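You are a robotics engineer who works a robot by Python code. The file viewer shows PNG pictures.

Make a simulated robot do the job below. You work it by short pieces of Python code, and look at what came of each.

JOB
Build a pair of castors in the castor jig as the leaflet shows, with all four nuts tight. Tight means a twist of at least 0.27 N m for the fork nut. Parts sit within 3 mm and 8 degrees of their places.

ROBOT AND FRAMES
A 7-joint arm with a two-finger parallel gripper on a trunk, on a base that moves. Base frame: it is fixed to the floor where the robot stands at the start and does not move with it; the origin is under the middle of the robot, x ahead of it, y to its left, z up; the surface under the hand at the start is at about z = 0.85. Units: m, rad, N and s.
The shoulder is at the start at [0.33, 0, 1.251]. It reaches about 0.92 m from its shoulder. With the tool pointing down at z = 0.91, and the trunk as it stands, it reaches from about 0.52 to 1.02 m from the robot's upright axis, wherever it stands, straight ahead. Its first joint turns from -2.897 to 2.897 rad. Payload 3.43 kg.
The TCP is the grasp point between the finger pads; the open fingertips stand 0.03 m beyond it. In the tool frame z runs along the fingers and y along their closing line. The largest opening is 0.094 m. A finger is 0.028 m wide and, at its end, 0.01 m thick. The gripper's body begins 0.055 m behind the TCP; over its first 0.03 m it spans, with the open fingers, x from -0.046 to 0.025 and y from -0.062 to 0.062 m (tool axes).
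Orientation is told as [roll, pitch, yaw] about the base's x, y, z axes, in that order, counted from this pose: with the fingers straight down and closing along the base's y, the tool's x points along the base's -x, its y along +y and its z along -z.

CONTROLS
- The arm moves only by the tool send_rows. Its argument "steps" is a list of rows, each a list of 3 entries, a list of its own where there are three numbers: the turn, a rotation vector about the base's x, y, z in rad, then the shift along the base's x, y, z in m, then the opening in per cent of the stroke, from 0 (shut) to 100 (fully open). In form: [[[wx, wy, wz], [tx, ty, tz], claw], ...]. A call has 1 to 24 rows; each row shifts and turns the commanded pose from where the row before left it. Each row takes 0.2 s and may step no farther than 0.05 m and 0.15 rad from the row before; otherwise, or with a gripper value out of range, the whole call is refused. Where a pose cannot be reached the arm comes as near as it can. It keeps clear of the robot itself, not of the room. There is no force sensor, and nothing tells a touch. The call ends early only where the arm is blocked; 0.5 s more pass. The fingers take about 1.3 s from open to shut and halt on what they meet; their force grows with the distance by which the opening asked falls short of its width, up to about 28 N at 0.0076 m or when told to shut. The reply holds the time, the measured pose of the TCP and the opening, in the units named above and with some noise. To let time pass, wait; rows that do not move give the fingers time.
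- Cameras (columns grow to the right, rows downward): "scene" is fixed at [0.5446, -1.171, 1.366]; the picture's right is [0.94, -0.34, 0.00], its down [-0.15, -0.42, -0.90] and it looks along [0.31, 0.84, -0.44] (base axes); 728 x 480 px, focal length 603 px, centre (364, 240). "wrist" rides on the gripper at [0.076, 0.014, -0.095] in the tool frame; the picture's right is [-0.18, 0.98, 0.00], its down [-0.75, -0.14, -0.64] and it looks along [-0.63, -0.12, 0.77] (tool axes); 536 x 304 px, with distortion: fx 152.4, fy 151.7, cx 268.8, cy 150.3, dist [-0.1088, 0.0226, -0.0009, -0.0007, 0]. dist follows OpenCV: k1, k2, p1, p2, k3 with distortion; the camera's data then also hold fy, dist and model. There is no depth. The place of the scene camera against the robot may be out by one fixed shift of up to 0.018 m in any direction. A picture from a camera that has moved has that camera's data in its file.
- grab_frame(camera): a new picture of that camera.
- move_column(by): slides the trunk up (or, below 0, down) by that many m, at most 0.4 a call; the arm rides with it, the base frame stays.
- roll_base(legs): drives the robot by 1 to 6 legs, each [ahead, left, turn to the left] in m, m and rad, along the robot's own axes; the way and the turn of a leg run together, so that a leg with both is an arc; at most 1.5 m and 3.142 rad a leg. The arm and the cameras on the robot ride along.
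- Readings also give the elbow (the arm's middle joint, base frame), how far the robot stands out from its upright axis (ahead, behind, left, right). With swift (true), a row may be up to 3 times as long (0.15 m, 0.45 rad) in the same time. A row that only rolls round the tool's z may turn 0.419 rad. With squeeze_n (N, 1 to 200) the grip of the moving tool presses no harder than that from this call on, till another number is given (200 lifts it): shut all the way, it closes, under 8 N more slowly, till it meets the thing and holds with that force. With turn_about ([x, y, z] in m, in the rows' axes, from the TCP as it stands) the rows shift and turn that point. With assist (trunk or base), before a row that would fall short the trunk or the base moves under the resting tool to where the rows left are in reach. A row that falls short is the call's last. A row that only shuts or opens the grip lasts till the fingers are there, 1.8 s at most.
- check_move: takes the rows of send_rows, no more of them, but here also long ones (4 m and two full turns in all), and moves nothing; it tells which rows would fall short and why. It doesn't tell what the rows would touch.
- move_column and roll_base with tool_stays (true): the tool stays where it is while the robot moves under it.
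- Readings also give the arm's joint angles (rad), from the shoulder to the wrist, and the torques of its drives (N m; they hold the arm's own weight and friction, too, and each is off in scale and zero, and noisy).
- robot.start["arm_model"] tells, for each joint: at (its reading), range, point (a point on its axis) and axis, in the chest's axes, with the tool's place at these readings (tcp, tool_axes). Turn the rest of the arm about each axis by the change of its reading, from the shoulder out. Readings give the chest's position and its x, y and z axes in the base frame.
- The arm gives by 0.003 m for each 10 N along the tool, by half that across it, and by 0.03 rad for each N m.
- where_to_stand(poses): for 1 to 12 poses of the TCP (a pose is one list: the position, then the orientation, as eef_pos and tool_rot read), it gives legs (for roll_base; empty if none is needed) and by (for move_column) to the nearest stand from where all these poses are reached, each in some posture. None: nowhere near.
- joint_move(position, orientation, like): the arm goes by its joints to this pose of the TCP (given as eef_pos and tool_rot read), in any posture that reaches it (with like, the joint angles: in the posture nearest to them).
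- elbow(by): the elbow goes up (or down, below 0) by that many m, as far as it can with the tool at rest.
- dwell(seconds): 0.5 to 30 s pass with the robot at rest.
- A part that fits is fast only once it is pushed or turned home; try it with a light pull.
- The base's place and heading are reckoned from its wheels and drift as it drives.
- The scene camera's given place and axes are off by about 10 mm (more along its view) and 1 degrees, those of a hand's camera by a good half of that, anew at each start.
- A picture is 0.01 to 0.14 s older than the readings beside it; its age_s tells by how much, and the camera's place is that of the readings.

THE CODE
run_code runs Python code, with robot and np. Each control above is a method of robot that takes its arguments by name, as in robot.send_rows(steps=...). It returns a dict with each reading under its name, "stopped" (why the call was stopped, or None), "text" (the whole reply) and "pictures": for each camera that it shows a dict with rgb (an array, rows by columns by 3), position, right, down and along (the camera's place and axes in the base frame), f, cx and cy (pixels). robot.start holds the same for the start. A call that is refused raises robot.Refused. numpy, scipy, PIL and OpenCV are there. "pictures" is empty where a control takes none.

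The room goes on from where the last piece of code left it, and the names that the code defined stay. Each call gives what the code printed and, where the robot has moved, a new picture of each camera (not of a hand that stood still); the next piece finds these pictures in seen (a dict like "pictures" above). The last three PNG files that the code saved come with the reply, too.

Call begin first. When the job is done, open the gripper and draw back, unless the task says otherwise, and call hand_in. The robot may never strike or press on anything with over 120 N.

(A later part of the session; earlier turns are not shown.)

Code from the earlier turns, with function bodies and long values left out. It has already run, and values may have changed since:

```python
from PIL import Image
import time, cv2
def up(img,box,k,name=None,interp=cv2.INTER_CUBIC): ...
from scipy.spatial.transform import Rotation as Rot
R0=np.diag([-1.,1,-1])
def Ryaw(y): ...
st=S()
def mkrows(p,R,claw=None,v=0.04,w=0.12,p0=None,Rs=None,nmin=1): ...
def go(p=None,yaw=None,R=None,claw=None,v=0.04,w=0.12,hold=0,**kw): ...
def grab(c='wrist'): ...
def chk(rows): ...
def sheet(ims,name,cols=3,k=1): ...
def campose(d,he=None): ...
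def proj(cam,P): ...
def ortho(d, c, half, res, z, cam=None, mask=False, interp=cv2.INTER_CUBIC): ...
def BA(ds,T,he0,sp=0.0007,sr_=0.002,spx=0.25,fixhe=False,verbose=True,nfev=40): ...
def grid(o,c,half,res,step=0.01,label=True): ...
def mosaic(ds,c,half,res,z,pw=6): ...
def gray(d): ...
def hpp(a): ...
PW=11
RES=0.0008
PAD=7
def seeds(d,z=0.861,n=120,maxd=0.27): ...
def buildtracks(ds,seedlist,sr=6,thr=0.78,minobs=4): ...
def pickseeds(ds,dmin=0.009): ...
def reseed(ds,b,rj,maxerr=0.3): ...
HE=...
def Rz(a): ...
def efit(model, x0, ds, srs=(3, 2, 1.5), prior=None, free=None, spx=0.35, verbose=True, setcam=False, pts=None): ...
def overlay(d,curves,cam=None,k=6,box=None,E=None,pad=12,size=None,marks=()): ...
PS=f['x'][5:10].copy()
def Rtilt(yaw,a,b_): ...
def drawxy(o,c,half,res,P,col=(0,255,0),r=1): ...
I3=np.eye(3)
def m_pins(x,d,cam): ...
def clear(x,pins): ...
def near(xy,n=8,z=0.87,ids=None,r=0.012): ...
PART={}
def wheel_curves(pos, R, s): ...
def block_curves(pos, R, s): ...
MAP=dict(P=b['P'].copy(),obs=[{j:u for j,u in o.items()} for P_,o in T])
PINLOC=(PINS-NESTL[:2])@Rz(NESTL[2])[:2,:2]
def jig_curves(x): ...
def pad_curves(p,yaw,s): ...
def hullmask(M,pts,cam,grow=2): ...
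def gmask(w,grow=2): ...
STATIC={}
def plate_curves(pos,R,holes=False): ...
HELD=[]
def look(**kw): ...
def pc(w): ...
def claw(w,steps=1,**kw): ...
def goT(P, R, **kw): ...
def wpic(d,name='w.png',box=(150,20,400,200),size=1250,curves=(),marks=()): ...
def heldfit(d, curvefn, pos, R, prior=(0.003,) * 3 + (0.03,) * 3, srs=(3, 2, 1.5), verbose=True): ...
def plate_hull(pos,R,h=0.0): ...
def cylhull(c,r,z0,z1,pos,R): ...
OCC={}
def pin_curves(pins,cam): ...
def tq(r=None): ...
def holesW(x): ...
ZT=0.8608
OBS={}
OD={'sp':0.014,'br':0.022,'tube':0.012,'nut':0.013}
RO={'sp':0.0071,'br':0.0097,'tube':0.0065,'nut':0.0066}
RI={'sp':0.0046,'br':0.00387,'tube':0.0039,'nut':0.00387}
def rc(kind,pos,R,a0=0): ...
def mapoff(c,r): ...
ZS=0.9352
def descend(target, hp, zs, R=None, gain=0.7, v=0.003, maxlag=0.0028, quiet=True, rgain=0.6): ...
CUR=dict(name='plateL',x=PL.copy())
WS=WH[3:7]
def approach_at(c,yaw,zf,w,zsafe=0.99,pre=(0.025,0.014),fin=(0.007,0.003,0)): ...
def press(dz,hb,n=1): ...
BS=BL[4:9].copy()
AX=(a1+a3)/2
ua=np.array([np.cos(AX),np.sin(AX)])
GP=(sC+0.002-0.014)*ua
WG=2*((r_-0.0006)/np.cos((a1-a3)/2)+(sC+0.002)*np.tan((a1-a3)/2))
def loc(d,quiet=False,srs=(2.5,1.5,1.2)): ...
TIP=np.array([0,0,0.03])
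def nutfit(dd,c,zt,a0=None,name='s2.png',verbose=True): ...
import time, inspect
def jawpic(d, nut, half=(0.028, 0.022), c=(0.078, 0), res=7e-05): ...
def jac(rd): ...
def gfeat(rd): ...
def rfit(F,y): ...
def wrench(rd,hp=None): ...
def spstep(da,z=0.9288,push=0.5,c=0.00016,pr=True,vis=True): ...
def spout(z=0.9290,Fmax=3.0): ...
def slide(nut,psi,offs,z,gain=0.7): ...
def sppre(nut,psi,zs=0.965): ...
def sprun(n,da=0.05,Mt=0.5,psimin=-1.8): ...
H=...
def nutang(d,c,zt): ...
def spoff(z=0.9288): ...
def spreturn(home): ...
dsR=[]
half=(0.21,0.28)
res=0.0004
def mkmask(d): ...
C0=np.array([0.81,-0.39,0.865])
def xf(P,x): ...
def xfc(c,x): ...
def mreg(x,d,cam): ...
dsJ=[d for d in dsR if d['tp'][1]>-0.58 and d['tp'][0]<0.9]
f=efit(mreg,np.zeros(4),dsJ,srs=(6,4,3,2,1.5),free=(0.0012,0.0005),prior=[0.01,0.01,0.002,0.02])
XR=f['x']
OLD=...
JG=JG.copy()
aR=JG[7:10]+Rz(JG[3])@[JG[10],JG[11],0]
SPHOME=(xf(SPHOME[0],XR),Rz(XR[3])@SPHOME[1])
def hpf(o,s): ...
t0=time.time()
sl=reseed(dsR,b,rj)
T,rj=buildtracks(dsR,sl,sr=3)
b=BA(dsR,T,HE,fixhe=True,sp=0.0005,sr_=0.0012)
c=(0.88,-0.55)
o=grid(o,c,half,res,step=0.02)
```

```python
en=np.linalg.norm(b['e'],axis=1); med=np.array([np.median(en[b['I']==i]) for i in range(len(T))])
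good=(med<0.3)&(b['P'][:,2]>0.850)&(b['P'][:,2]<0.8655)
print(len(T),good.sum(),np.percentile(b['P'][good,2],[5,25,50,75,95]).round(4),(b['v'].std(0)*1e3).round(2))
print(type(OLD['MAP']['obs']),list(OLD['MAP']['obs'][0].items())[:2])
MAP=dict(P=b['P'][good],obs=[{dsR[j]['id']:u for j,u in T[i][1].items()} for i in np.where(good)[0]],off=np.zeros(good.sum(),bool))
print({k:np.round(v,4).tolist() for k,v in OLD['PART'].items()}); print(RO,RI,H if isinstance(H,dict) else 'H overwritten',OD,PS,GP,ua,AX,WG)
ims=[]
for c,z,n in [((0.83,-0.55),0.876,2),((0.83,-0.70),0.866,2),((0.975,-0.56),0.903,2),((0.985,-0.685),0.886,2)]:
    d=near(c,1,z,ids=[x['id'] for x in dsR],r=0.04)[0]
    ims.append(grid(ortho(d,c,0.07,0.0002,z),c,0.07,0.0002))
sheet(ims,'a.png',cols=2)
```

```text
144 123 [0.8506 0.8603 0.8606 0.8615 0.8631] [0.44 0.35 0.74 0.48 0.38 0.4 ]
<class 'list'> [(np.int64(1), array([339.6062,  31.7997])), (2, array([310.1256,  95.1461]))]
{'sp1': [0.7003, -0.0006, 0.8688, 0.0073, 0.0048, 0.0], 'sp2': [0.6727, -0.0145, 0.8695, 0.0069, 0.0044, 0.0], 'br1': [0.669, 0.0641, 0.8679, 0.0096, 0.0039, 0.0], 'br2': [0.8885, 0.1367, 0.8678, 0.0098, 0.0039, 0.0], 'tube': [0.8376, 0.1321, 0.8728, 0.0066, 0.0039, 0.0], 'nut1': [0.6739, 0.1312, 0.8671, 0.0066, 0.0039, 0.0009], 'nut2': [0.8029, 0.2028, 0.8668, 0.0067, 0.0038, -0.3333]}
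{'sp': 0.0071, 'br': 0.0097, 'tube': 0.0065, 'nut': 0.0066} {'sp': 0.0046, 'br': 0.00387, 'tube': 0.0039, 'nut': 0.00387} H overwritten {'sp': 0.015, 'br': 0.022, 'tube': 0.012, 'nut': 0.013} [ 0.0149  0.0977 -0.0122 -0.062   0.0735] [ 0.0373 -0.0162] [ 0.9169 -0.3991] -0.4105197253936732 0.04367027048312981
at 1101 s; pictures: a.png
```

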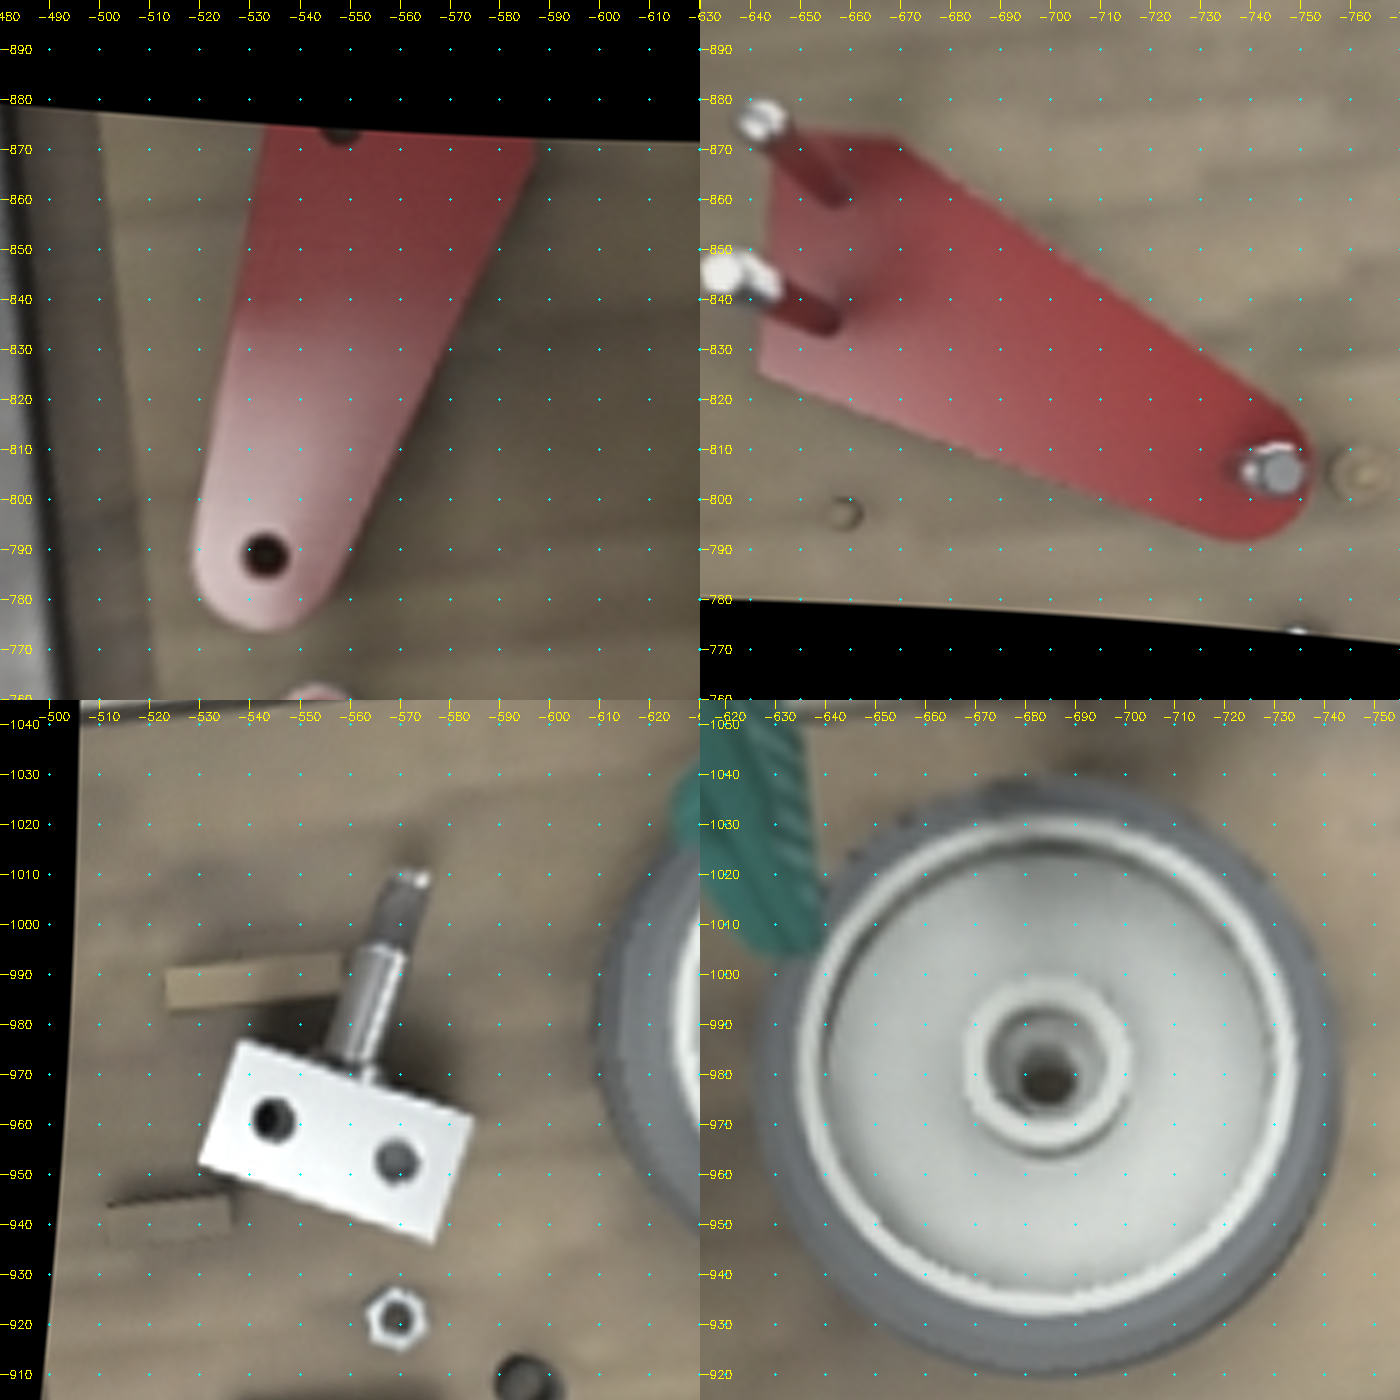

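```python
H={'sp':0.008,'br':0.007,'tube':0.012,'nut':0.0065}
ids=[x['id'] for x in dsR]
for d in dsR: loc(d,quiet=True)
print('true-read',np.std([d['P']-d['tp'] for d in dsR],0)*1e3,np.mean([d['P']-d['tp'] for d in dsR],0)*1e3)
ims=[]
def fitp(m,x0,c,z,n=8,r=0.012,srs=(4,3,2,1.5,1),prior=None,name=''):
    dd=near(c,n,z,ids=ids,r=r); print(name,end=' '); f=efit(m,x0,dd,srs=srs,prior=prior)
    ims.extend(overlay(d,m(f['x'],d,campose(d)),size=260,pad=6) for d in (dd[0],dd[2])); return f['x']
TPR=fitp(lambda x,d,cam:plate_curves(x[:3],Rtilt(*x[3:6]),True),[0.789,-0.533,0.876,0.10,0,0],(0.835,-0.55),0.876,r=0.03,name='top')
SPR=fitp(lambda x,d,cam:plate_curves(x[:3],Rtilt(*x[3:6])),[0.8065,-0.738,0.866,1.50,0,0],(0.83,-0.69),0.866,r=0.03,name='stud')
BLR=fitp(lambda x,d,cam:block_curves(x[:3],Rz(x[3]),BS),[0.9568,-0.557,0.903,-0.32],(0.957,-0.557),0.903,r=0.02,name='block')
WHR=fitp(lambda x,d,cam:wheel_curves(x[:3],Rtilt(0,x[3],x[4]),WS),[0.982,-0.684,0.887,0,0],(0.982,-0.684),0.887,r=0.03,name='wheel')
PART={}
for k,c in dict(sp1R=(0.734,-0.593),sp2R=(0.896,-0.608),br1R=(0.747,-0.541),br2R=(0.744,-0.637),tubeR=(0.907,-0.763),nut1R=(0.913,-0.577),nut2R=(0.767,-0.750)).items():
    kind=k.rstrip('0123456789R'); a0=0
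    if kind=='nut':
        xn=nutfit(near(c,6,0.867,ids=ids),c,ZT+H[kind],name=None); a0=xn[3]; c=xn[:2]
    x=fitp(lambda x,d,cam:rc(kind,x[:3],I3,x[3]),[c[0],c[1],ZT+H[kind],a0],c,ZT+H[kind],prior=[0.004,0.004,0.002,0.1 if kind=='nut' else 0],name=k,srs=(3,2,1.5,1))
    PART[k]=np.r_[x[:3],RO[kind],RI[kind],x[3]]
sheet(ims,'a.png',cols=6)
```

```text
true-read [0.4796 0.394  0.4182] [0.0059 0.015  0.0049]
top n 955 med|r| 0.18 x [ 788.71 -532.97  874.89  105.23   18.28   -5.6 ] sd [0.04 0.04 0.09 0.67 3.   1.88]
stud n 695 med|r| 0.11 x [ 806.35 -738.1   864.88 1504.67    4.96   -1.14] sd [0.04 0.05 0.12 0.73 4.22 2.75]
block n 701 med|r| 0.14 x [ 956.5  -557.45  902.28 -325.06] sd [0.03 0.03 0.05 1.7 ]
wheel n 647 med|r| 0.14 x [ 982.54 -684.07  886.28   -3.54   -3.72] sd [0.05 0.04 0.07 1.76 1.42]
sp1R n 294 med|r| 0.20 x [ 736.78 -593.88  873.25    0.  ] sd [0.05 0.05 0.1  0.  ]
sp2R n 287 med|r| 0.25 x [ 895.91 -609.25  868.68    0.  ] sd [0.06 0.05 0.16 0.  ]
br1R n 350 med|r| 0.30 x [ 748.28 -542.    869.45    0.  ] sd [0.05 0.04 0.11 0.  ]
br2R n 349 med|r| 0.26 x [ 744.28 -637.13  869.5     0.  ] sd [0.04 0.05 0.12 0.  ]
tubeR n 252 med|r| 0.21 x [ 909.69 -764.73  872.06    0.  ] sd [0.07 0.09 0.16 0.  ]
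nut xy [ 912.86 -577.06] top z 866.84 flat angle 0.707 score 0.13 sd [ 0.06  0.06  0.15 23.05  0.04]
nut1R n 320 med|r| 0.12 x [ 912.81 -577.05  866.76  714.28] sd [ 0.04  0.04  0.11 20.34]
nut xy [ 767.29 -749.38] top z 866.93 flat angle 0.470 score 0.17 sd [ 0.07  0.09  0.17 28.1   0.05]
nut2R n 319 med|r| 0.20 x [ 767.25 -749.39  866.92  521.93] sd [ 0.05  0.06  0.12 26.36]
at 1101 s; pictures: a.png
```

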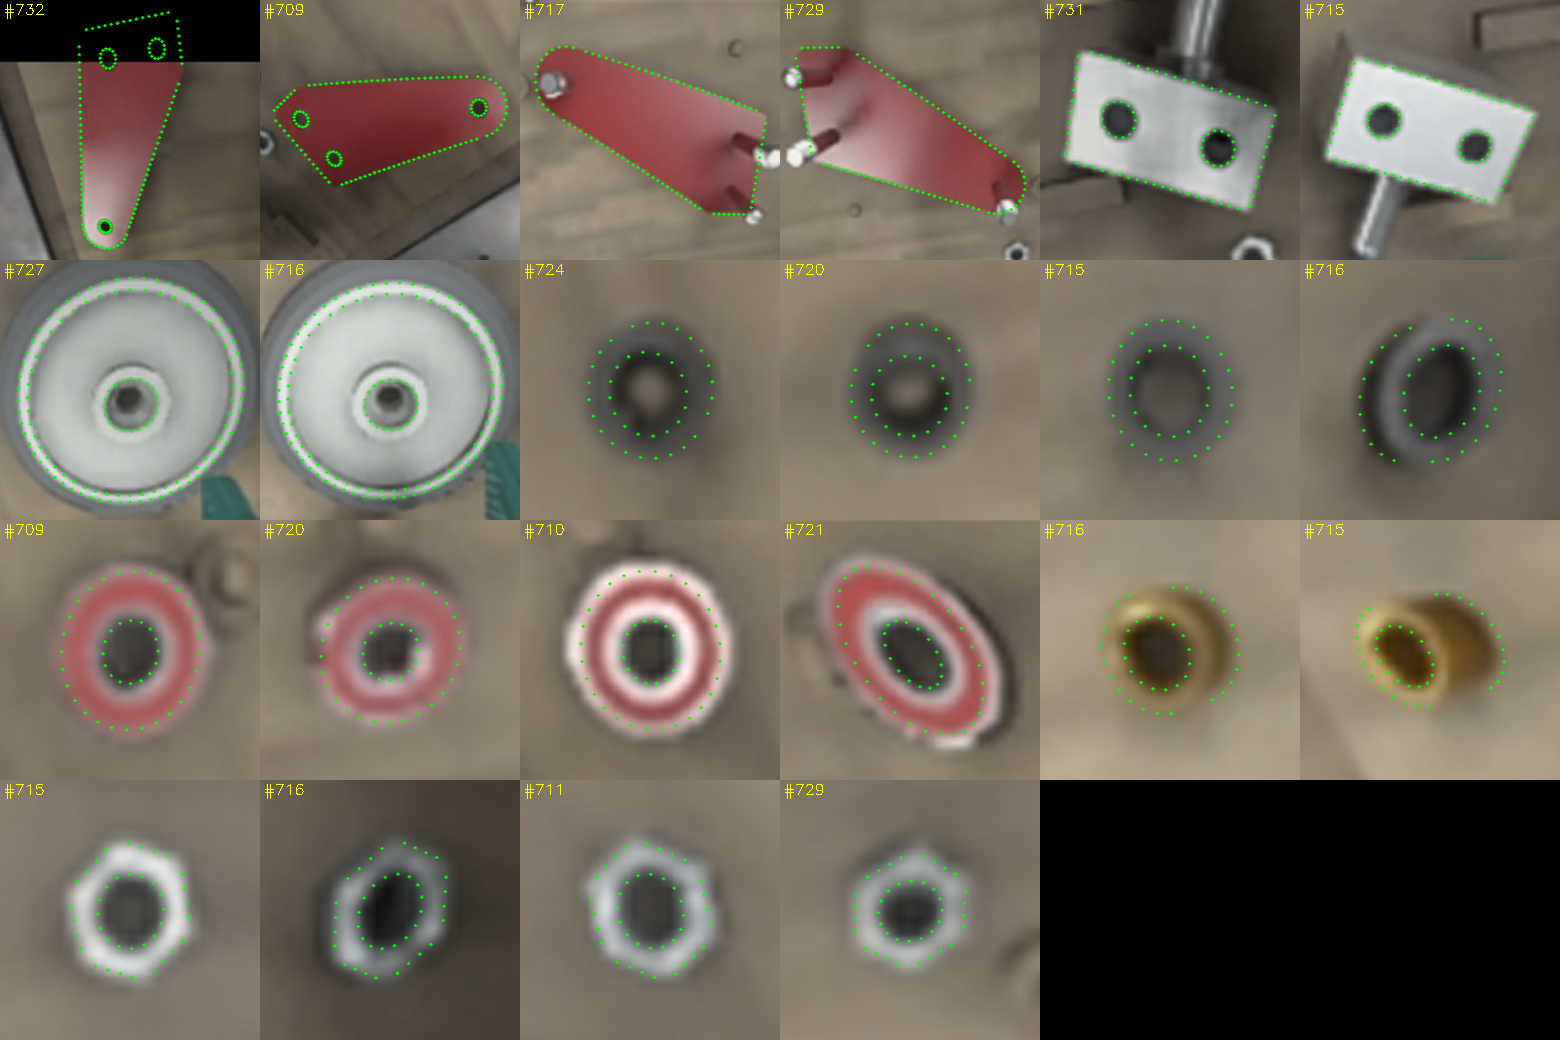

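```python
STATIC['topR']=plate_curves(TPR[:3],Rtilt(*TPR[3:6]),True); STATIC['studR']=plate_curves(SPR[:3],Rtilt(*SPR[3:6]))
STATIC['blockR']=block_curves(BLR[:3],Rz(BLR[3]),BS); STATIC['wheelR']=wheel_curves(WHR[:3],Rtilt(0,WHR[3],WHR[4]),WS)
for k in ('nut1R','nut2R','sp2R','tubeR'): STATIC[k]=rc(k.rstrip('0123456789R'),PART[k][:3],I3,PART[k][5])
dsC=[]
go([0.76,-0.45,0.99],yaw=-3.0,claw=pc(0.05))
for P,y in [((0.735,-0.545,0.925),-3.0),((0.725,-0.62,0.925),-3.0),((0.70,-0.59,0.925),-3.0),((0.74,-0.63,0.925),-1.45),((0.74,-0.57,0.925),-1.45),((0.74,-0.52,0.925),-1.45),((0.76,-0.55,0.925),0.11),((0.755,-0.62,0.925),0.11),((0.72,-0.59,0.925),0.11),((0.745,-0.52,0.925),1.3),((0.745,-0.58,0.925),1.3),((0.74,-0.63,0.925),1.3)]:
    go(P,yaw=y,hold=2,v=0.025); dsC.append(look(quiet=True))
go([0.76,-0.5,0.99],yaw=0.11,v=0.025)
ims=[]
for k in ('br1R','sp1R','br2R'):
    P=PART[k][:3]-[0,0,0.003]
    for d in dsC:
        cam=campose(d); u=proj(cam,P); dist=np.linalg.norm(cam[0]-P)
        if 15<u[0]<520 and 10<u[1]<290 and d['mask'][int(u[1]),int(u[0])] and dist<0.2:
            h=0.021*152/dist; ims.append(overlay(d,[],box=(u[0]-h,u[1]-h,u[0]+h,u[1]+h),size=260))
sheet(ims,'a.png',cols=6)
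sc=grab('scene')['rgb']; Image.fromarray(up(sc,(305,305,475,425),9)).save('b.png') if isinstance(up(sc,(305,305,475,425),9),np.ndarray) else up(sc,(305,305,475,425),9).save('b.png')
```

```text
at 1123 s; pictures: scene, wrist, a.png, b.png
```

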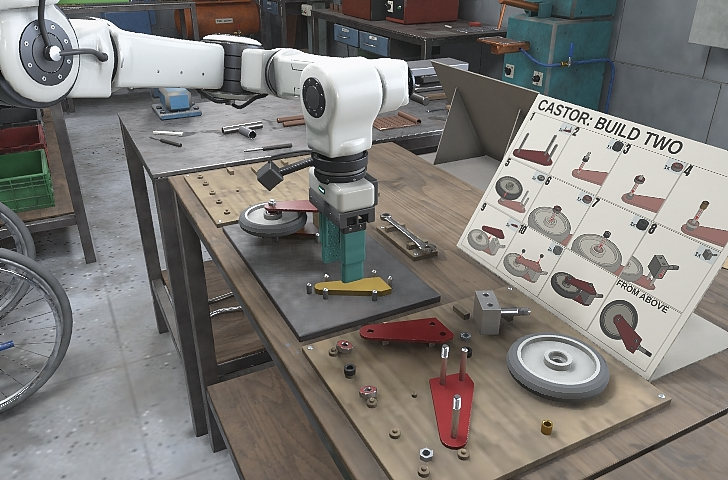

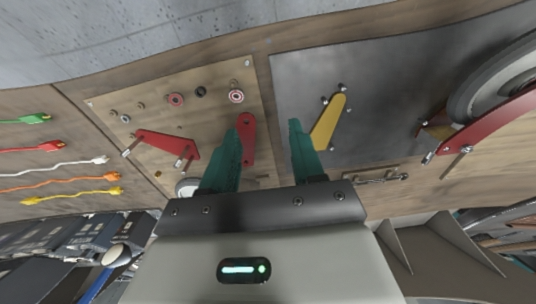

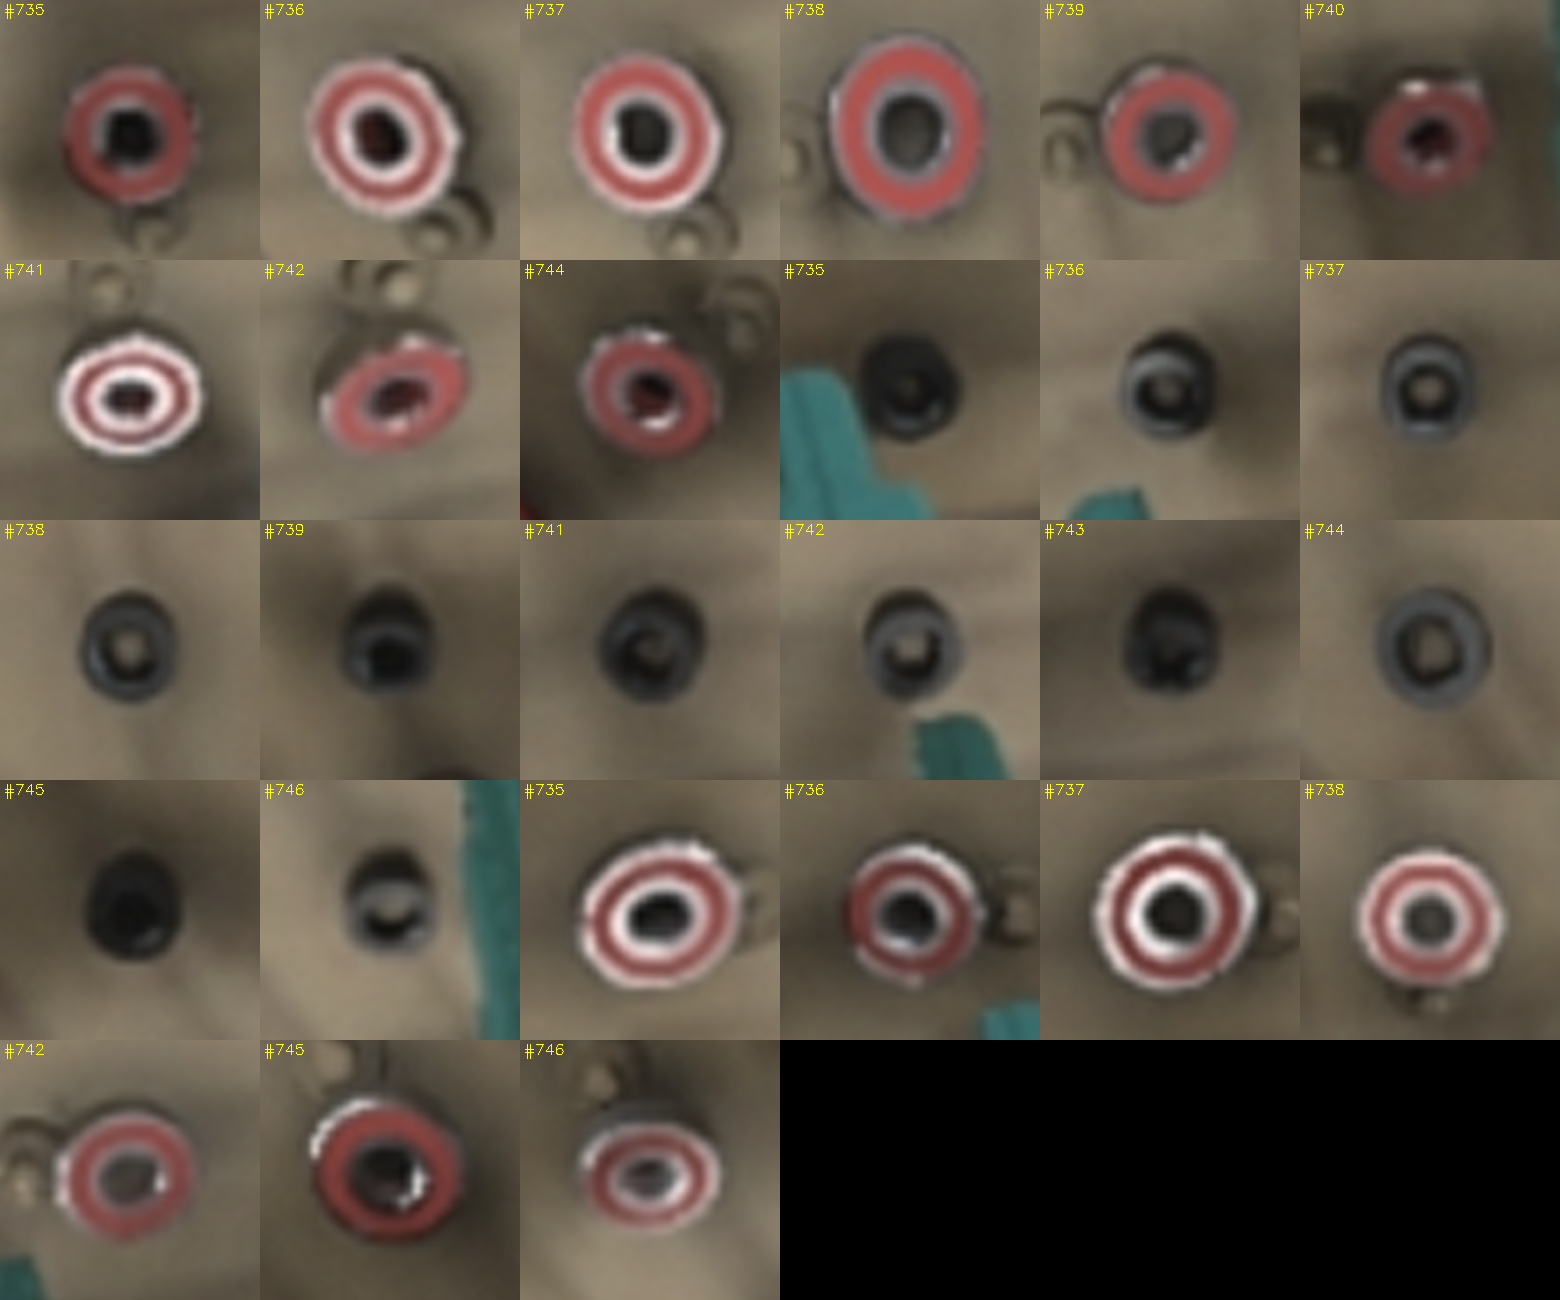

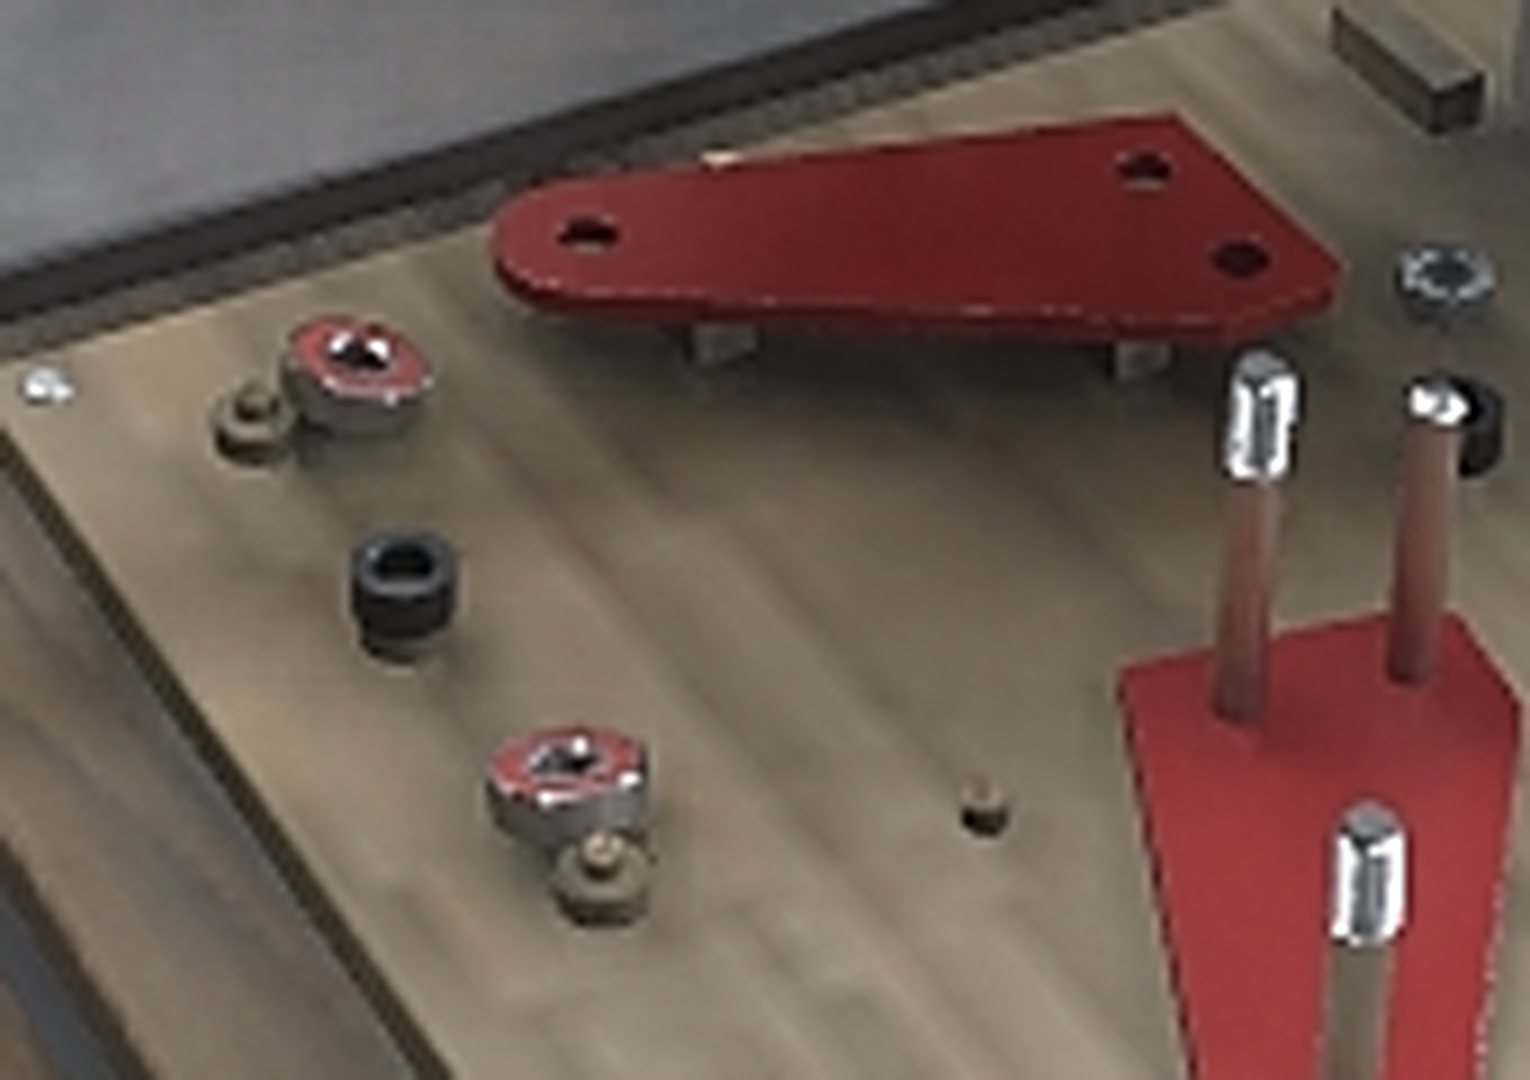

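```python
ids=[x['id'] for x in dsR+dsC]; ims=[]; TILT={}
for k,g in (('br1R',(0,0.2)),('br2R',(-0.2,0)),('sp1R',(0,0))):
    kind=k.rstrip('0123456789R')
    x=fitp(lambda x,d,cam:rc(kind,x[:3],Rtilt(0,x[3],x[4])),np.r_[PART[k][:3],g],PART[k][:2],PART[k][2],n=14,prior=[0.004,0.004,0.002,0.3,0.3],name=k,srs=(2,1.5,1,1))
    PART[k][:3]=x[:3]; TILT[k]=Rtilt(0,x[3],x[4]); print('   axis',TILT[k][:,2].round(3),'tilt',np.arccos(TILT[k][2,2]).round(3),'lean to',np.arctan2(TILT[k][1,2],TILT[k][0,2]).round(3))
    STATIC[k]=rc(kind,x[:3],TILT[k])
pins0=aR[:2]+PINLOC@Rz(JG[3])[:2,:2].T
dd=near(aR[:2]+[0.04,-0.015],8,0.87,ids=ids,r=0.02); print([d['id'] for d in dd])
f=efit(m_pins,np.r_[0.0039,0.8637,pins0.ravel()],dd,srs=(2,1.5,1,1),prior=[0.0001,0.0002]+[0.002]*12); pinsR=f['x'][2:].reshape(6,2); print(((pinsR-pins0)*1e3).round(2))
sheet(ims,'a.png',cols=6)
sheet([overlay(d,m_pins(f['x'],d,campose(d)),size=520,pad=6) for d in dd[:6]],'b.png',cols=3)
c=(0.78,-0.65); hf=(0.075,0.15); res=0.0002
dd=[d for d in dsR+dsC if campose(d)[0][2]<1.2]
Image.fromarray(grid(mosaic(dd,c,hf,res,0.8655),c,hf,res)).save('c.png')
```

```text
br1R n 616 med|r| 0.18 x [ 748.36 -542.    869.58  -30.47  261.19] sd [0.03 0.03 0.06 9.37 8.97]
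   axis [0.258 0.03  0.966] tilt 0.263 lean to 0.116
br2R n 611 med|r| 0.18 x [ 744.28 -637.04  869.6  -251.47    1.77] sd [ 0.03  0.03  0.06  9.67 11.08]
   axis [0.002 0.249 0.969] tilt 0.251 lean to 1.564
sp1R n 525 med|r| 0.25 x [ 736.76 -593.8   873.22   -2.4    10.99] sd [ 0.05  0.05  0.08 13.18 13.9 ]
   axis [0.011 0.002 1.   ] tilt 0.011 lean to 0.215
[735, 721, 708, 722, 705, 733, 734, 706]
n 545 med|r| 0.18 x [   3.92  863.5   743.99 -387.66  777.17 -372.46  763.24 -411.2   853.08 -385.67  831.07 -443.12  869.09 -414.05] sd [0.03 0.13 0.08 0.09 0.07 0.08 0.07 0.09 0.12 0.13 0.07 0.1  0.14 0.15]
[[-0.73  0.14]
 [-0.63  0.09]
 [-0.51 -0.02]
 [-0.23 -0.13]
 [-0.03 -0.31]
 [ 0.36 -0.34]]
at 1123 s; pictures: a.png, b.png, c.png
```

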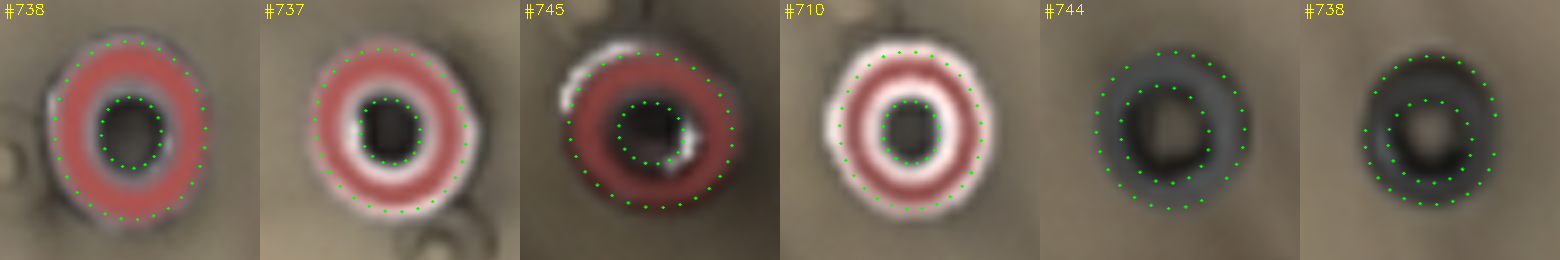

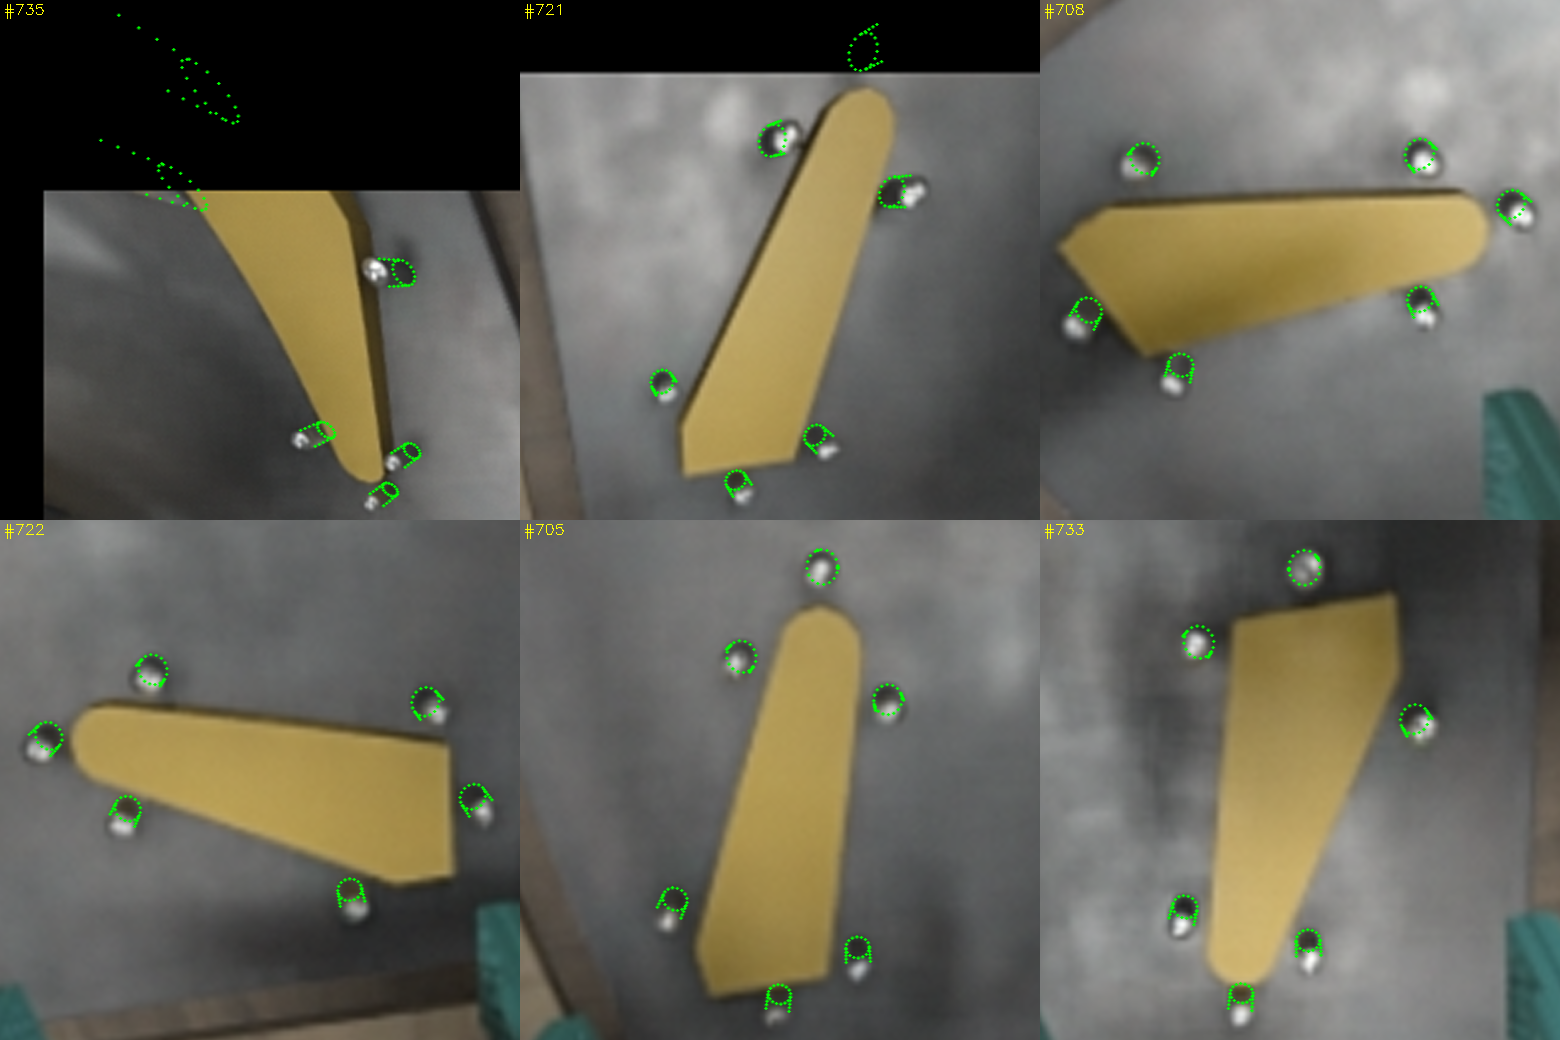

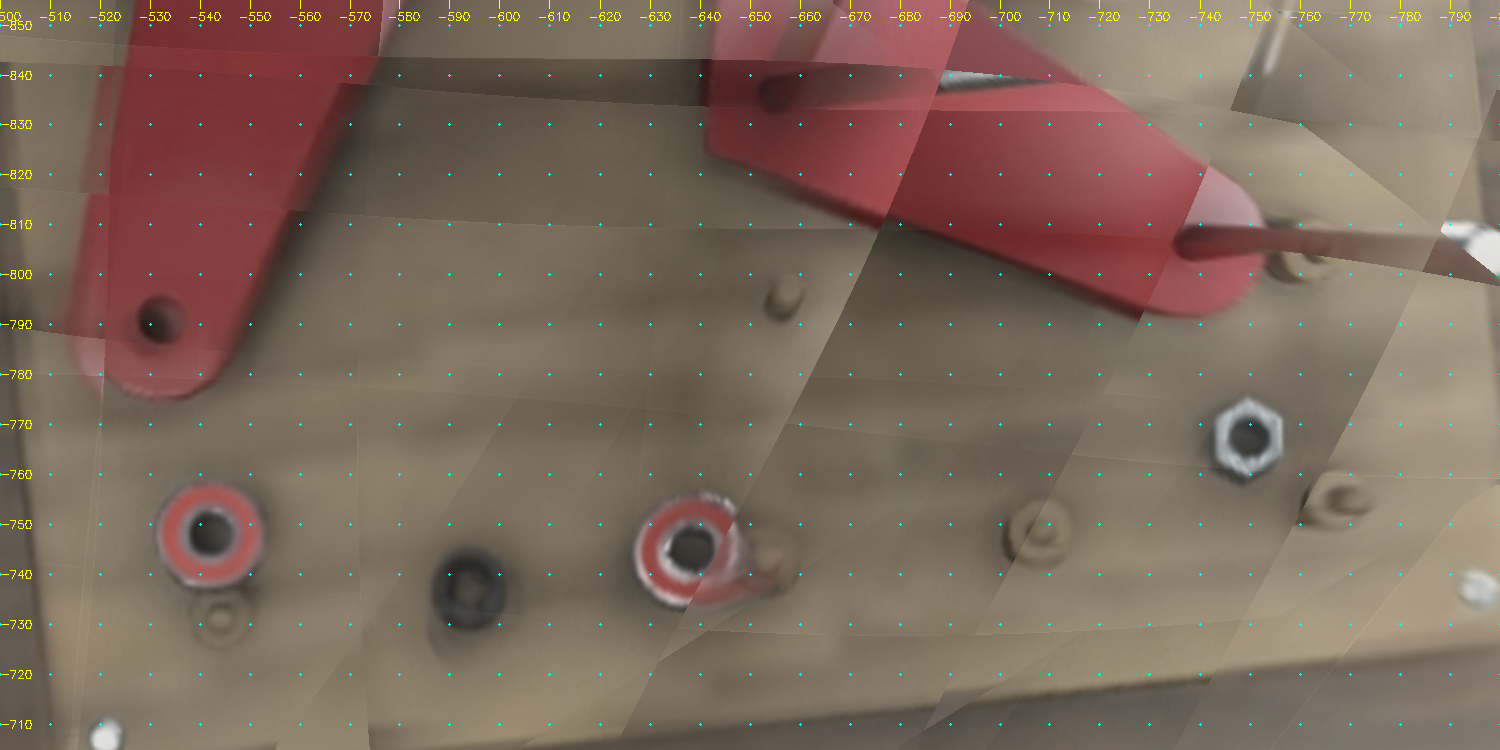

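```python
from scipy.optimize import minimize
STATIC['pinsR']=lambda cam:pin_curves(pinsR,cam)
r_=minimize(lambda x:np.sum((clear(x/1e3,pinsR)*1e3-4.5)**2),np.r_[aR[:2],JG[3]]*1e3,method='Nelder-Mead',options=dict(xatol=1e-3,fatol=1e-6,maxiter=4000)); NR=r_.x/1e3
print('nest R',NR,clear(NR,pinsR)*1e3, 'pad',aR,JG[3])
print('left was',clear(np.zeros(3),PINLOC)*1e3)
XS=np.r_[SPR[:3],SPR[3]]; Hh=holesW(XS); mid=Hh[1:].mean(0); print(Hh,mid)
rows=mkrows([mid[0],mid[1],0.99],Ryaw(XS[3]),v=0.1,w=0.3); print(chk(rows+[[[0,0,0],[0,0,-0.085],100]]))
rows=mkrows([mid[0],mid[1],0.99],Ryaw(XS[3]+0.15),v=0.1,w=0.3); print(chk(rows+[[[0,0,0],[0,0,-0.085],100]]))
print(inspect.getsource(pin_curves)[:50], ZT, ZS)
```

```text
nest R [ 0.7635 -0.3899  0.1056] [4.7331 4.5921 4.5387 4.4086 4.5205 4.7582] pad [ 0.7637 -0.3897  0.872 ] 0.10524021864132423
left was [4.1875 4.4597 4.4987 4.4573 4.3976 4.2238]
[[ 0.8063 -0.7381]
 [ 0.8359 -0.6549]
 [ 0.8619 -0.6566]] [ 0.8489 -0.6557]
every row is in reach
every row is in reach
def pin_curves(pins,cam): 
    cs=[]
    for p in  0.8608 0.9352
at 1123 s; pictures: scene, wrist
```

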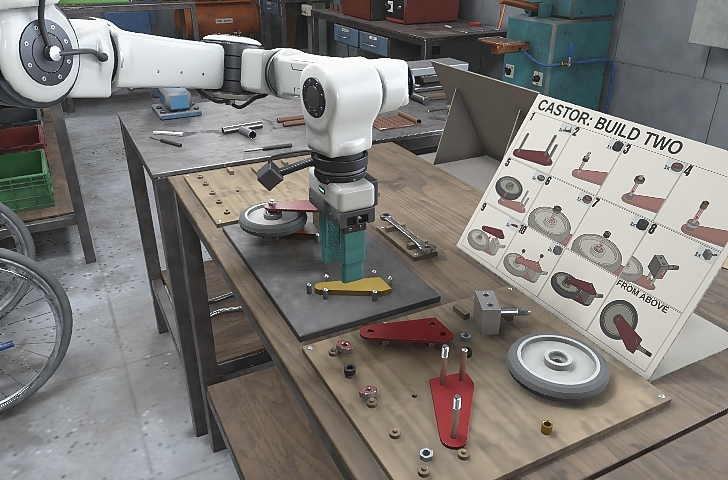

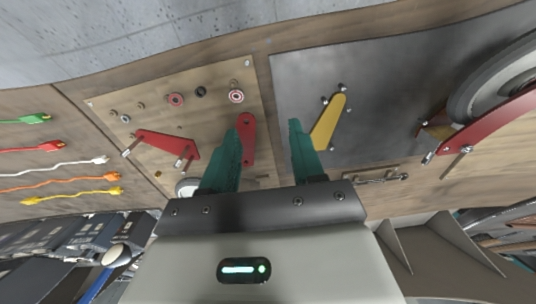

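```python
c=np.array([0.79,-0.605]); goT([c[0],c[1],0.99],Ryaw(1.5),claw=pc(0.02)); goT([c[0],c[1],0.915],Ryaw(1.5),v=0.02,hold=1); d=look()
d,ok=descend(c,TIP,[0.872,0.866,0.863],R=Ryaw(1.5),gain=0.8,v=0.005)
d=press(0.001,TIP,5)
go(st.p+[0,0,0.10],v=0.02,hold=1); d=look(quiet=True)
d,ok=approach_at(mid,XS[3],XS[2]+0.012+0.03,0.062,pre=(0.06,0.04),fin=(0.02,0.006,0))
print(ok,st.last['joint angles']); wpic(d,curves=STATIC['studR'],box=(150,10,400,200))
```

```text
#747 true [ 790.55 -605.27  915.45] rpy [  -0.5   -1.5 1499.5] | true-cmd [ 0.87 -0.18  0.51] [-0.8  4.1 -4.2] | true-read [ 0.17 -0.02 -0.66] | pts 24 sd [0.05 0.06 0.07] w 0.0202
  z 871.6 (aim 872.0) err [-1.44  0.43] rpy [  -2.   -2. 1499.] tq [13.62 -7.85  4.13 -0.67  0.05  0.06] w 0.0202
  z 866.5 (aim 866.0) err [0.5  0.28] rpy [  -2.   -2. 1501.] tq [13.72 -8.1   3.66 -0.7   0.06  0.06] w 0.0202
  z 863.4 (aim 863.0) err [-0.33 -0.44] rpy [  -3.   -2. 1500.] tq [14.01 -8.02  3.64 -0.69  0.07  0.05] w 0.0202
  press: z 861.94 true-cmd 0.59 tq [13.56 -8.05  3.81 -0.73  0.01  0.01]
  press: z 861.59 true-cmd 1.23 tq [13.66 -7.97  3.78 -0.71  0.02  0.01]
  press: z 861.15 true-cmd 1.79 tq [13.58 -8.11  3.97 -0.73  0.    0.  ]
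  press: z 860.82 true-cmd 2.47 tq [12.91 -7.38  3.2  -0.53 -0.02  0.06]
  press: z 860.83 true-cmd 3.47 tq [12.79 -6.52  2.67 -0.39  0.08  0.01]
  z 966.6 (aim 966.9) err [-0.56 -1.22] rpy [   2.   -4. 1506.] tq [16.45 -8.57  2.66 -0.69  0.05  0.01] w 0.0616
  z 947.0 (aim 946.9) err [ 0.64 -0.43] rpy [   1.   -3. 1506.] tq [16.   -8.44  2.64 -0.66  0.09  0.02] w 0.0616
  z 927.5 (aim 926.9) err [ 0.44 -0.97] rpy [   1.   -3. 1506.] tq [16.23 -8.65  3.46 -0.68  0.05  0.02] w 0.0616
  z 911.1 (aim 912.9) err [0.82 0.58] rpy [   1.   -2. 1505.] tq [16.25 -8.55  3.38 -0.69  0.06  0.  ] w 0.0616
  z 907.2 (aim 906.9) err [-0.23  0.76] rpy [   1.   -2. 1505.] tq [15.82 -8.36  3.4  -0.71  0.06  0.03] w 0.0616
True [-0.36, 1.166, 1.508, 1.564, -1.164, -1.63, -2.693]
at 1140 s; pictures: scene, wrist, w.png
```

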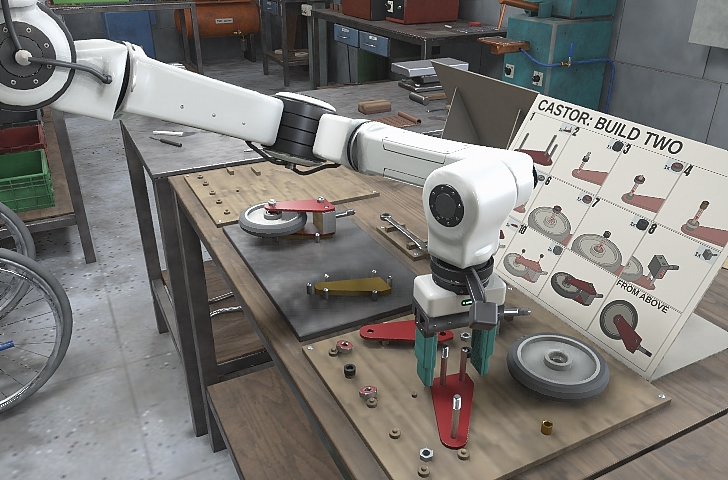

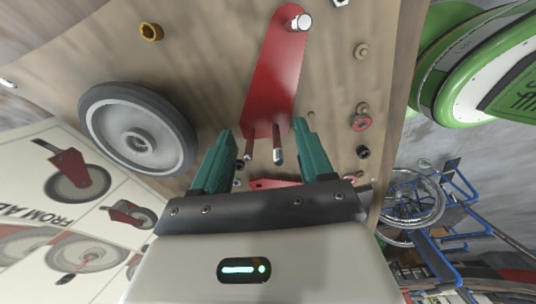

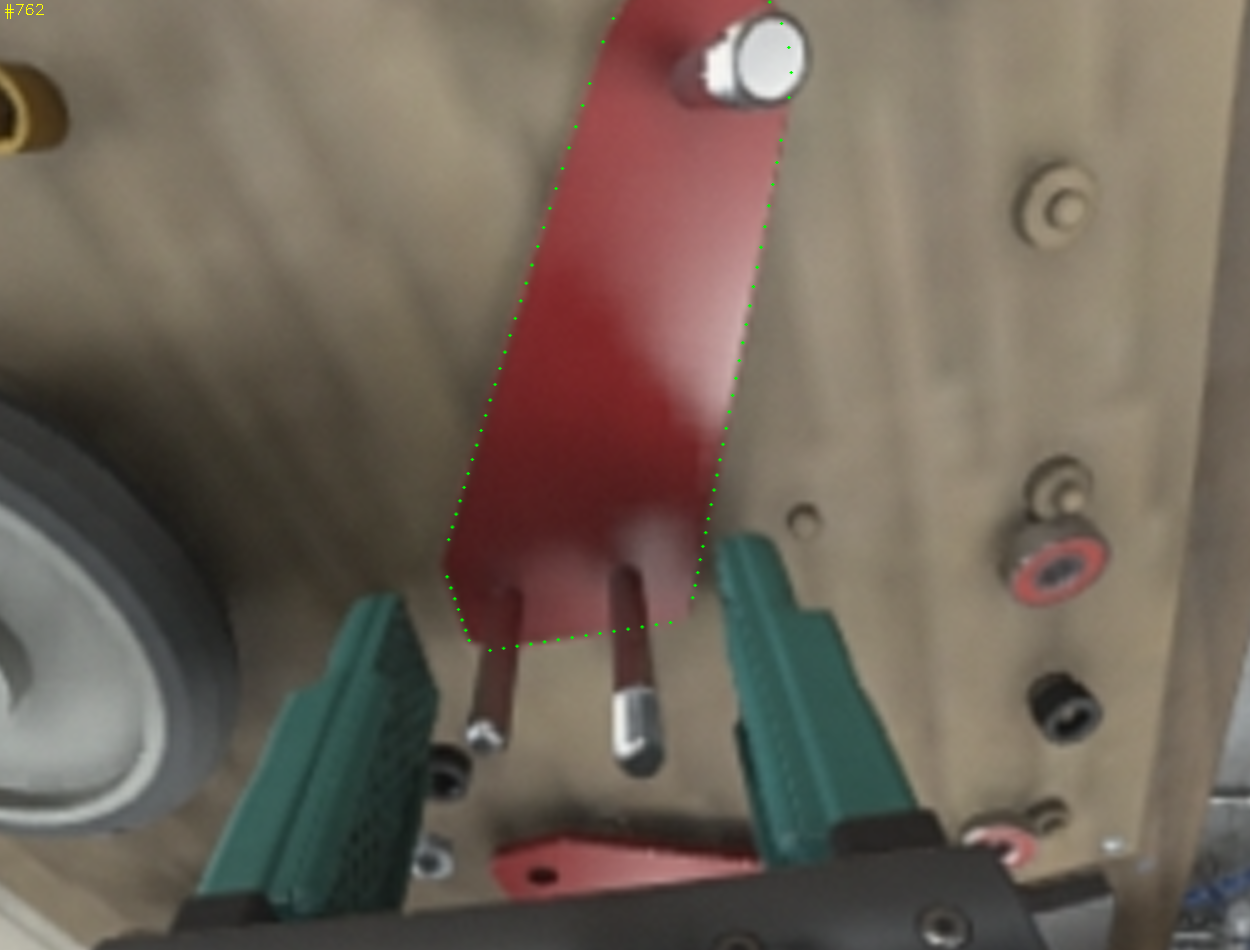

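```python
claw(0.037,2); w=claw(0.0,1)['gripper_width']; STATIC.pop('studR')
for s_ in np.linspace(0,0.1,6): mapoff(XS[:2]+Rz(XS[3])[:2,:2]@(s_*ua),0.026+0.15*s_)
d=st.log[-1]; hp0=d['R'].T@(XS[:3]-d['P']); hR0=d['R'].T@Rz(XS[3])
HELD[:]=[plate_hull(hp0,hR0),cylhull((0,0),0.004,0,0.06,hp0,hR0)]
d=look(); hp0=d['R'].T@(XS[:3]-d['P']); hR0=d['R'].T@Rz(XS[3]); print(w,hp0*1e3,Rot.from_matrix(R0@hR0).as_rotvec()*1e3)
fn=lambda p,R:plate_curves(p,R)
hp1,hR1,dd1,cs1=heldfit(d,fn,hp0,hR0,prior=(0.003,0.003,0.0002,0.002,0.002,0.05)); print('gripped',hp1*1e3,Rot.from_matrix(R0@hR1).as_rotvec()*1e3)
go(st.p+[0,0,0.015],v=0.004,hold=2); d=look()
hp2,hR2,dd,cs=heldfit(d,fn,hp1,hR1,prior=(0.0005,0.0005,0.002,0.01,0.03,0.01)); print('lifted',hp2*1e3,Rot.from_matrix(R0@hR2).as_rotvec()*1e3,tq(),d['read']['gripper_width'])
bx=(210,0,340,170)
sheet([overlay(dd1,cs1,box=bx,size=700),overlay(dd,cs1,box=bx,size=700)],'s1.png',cols=2)
```

```text
#763 true [ 848.72 -654.65  907.2 ] rpy [   0.6   -1.  1504.8] | true-cmd [-0.05  0.75  0.51] [-1.8  2.3 -4.7] | true-read [ 0.35  0.03 -1.05] | pts 25 sd [0.06 0.06 0.06] w 0.0331
0.0331 [86.1071 36.7457 42.2603] [-0.631   0.9925 -0.1041]
n 66 med|r| 0.13 x [ 0.22  0.44 -0.17  0.16 -0.83 -0.61] sd [0.11 0.09 0.17 1.97 1.84 1.92]
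gripped [86.3258 37.182  42.0943] [-0.7893  0.1581  0.5088]
#764 true [ 848.5  -655.82  922.35] rpy [   0.2   -3.1 1506.4] | true-cmd [-0.27 -0.42  0.66] [ 0.3  1.8 -3.1] | true-read [ 0.52 -0.55 -0.17] | pts 28 sd [0.07 0.06 0.05] w 0.0331
n 65 med|r| 0.08 x [-0.03 -0.18 -1.27 -3.31 12.67 -1.58] sd [ 0.21  0.16  0.84  9.42 12.56  1.89]
lifted [86.2943 37.0055 40.8245] [ 2.5253 12.8298  2.0974] [ 0.94 16.93 -8.96  3.35 -0.85 -0.06  0.05] 0.0331
at 1144 s; pictures: scene, wrist, s1.png
```

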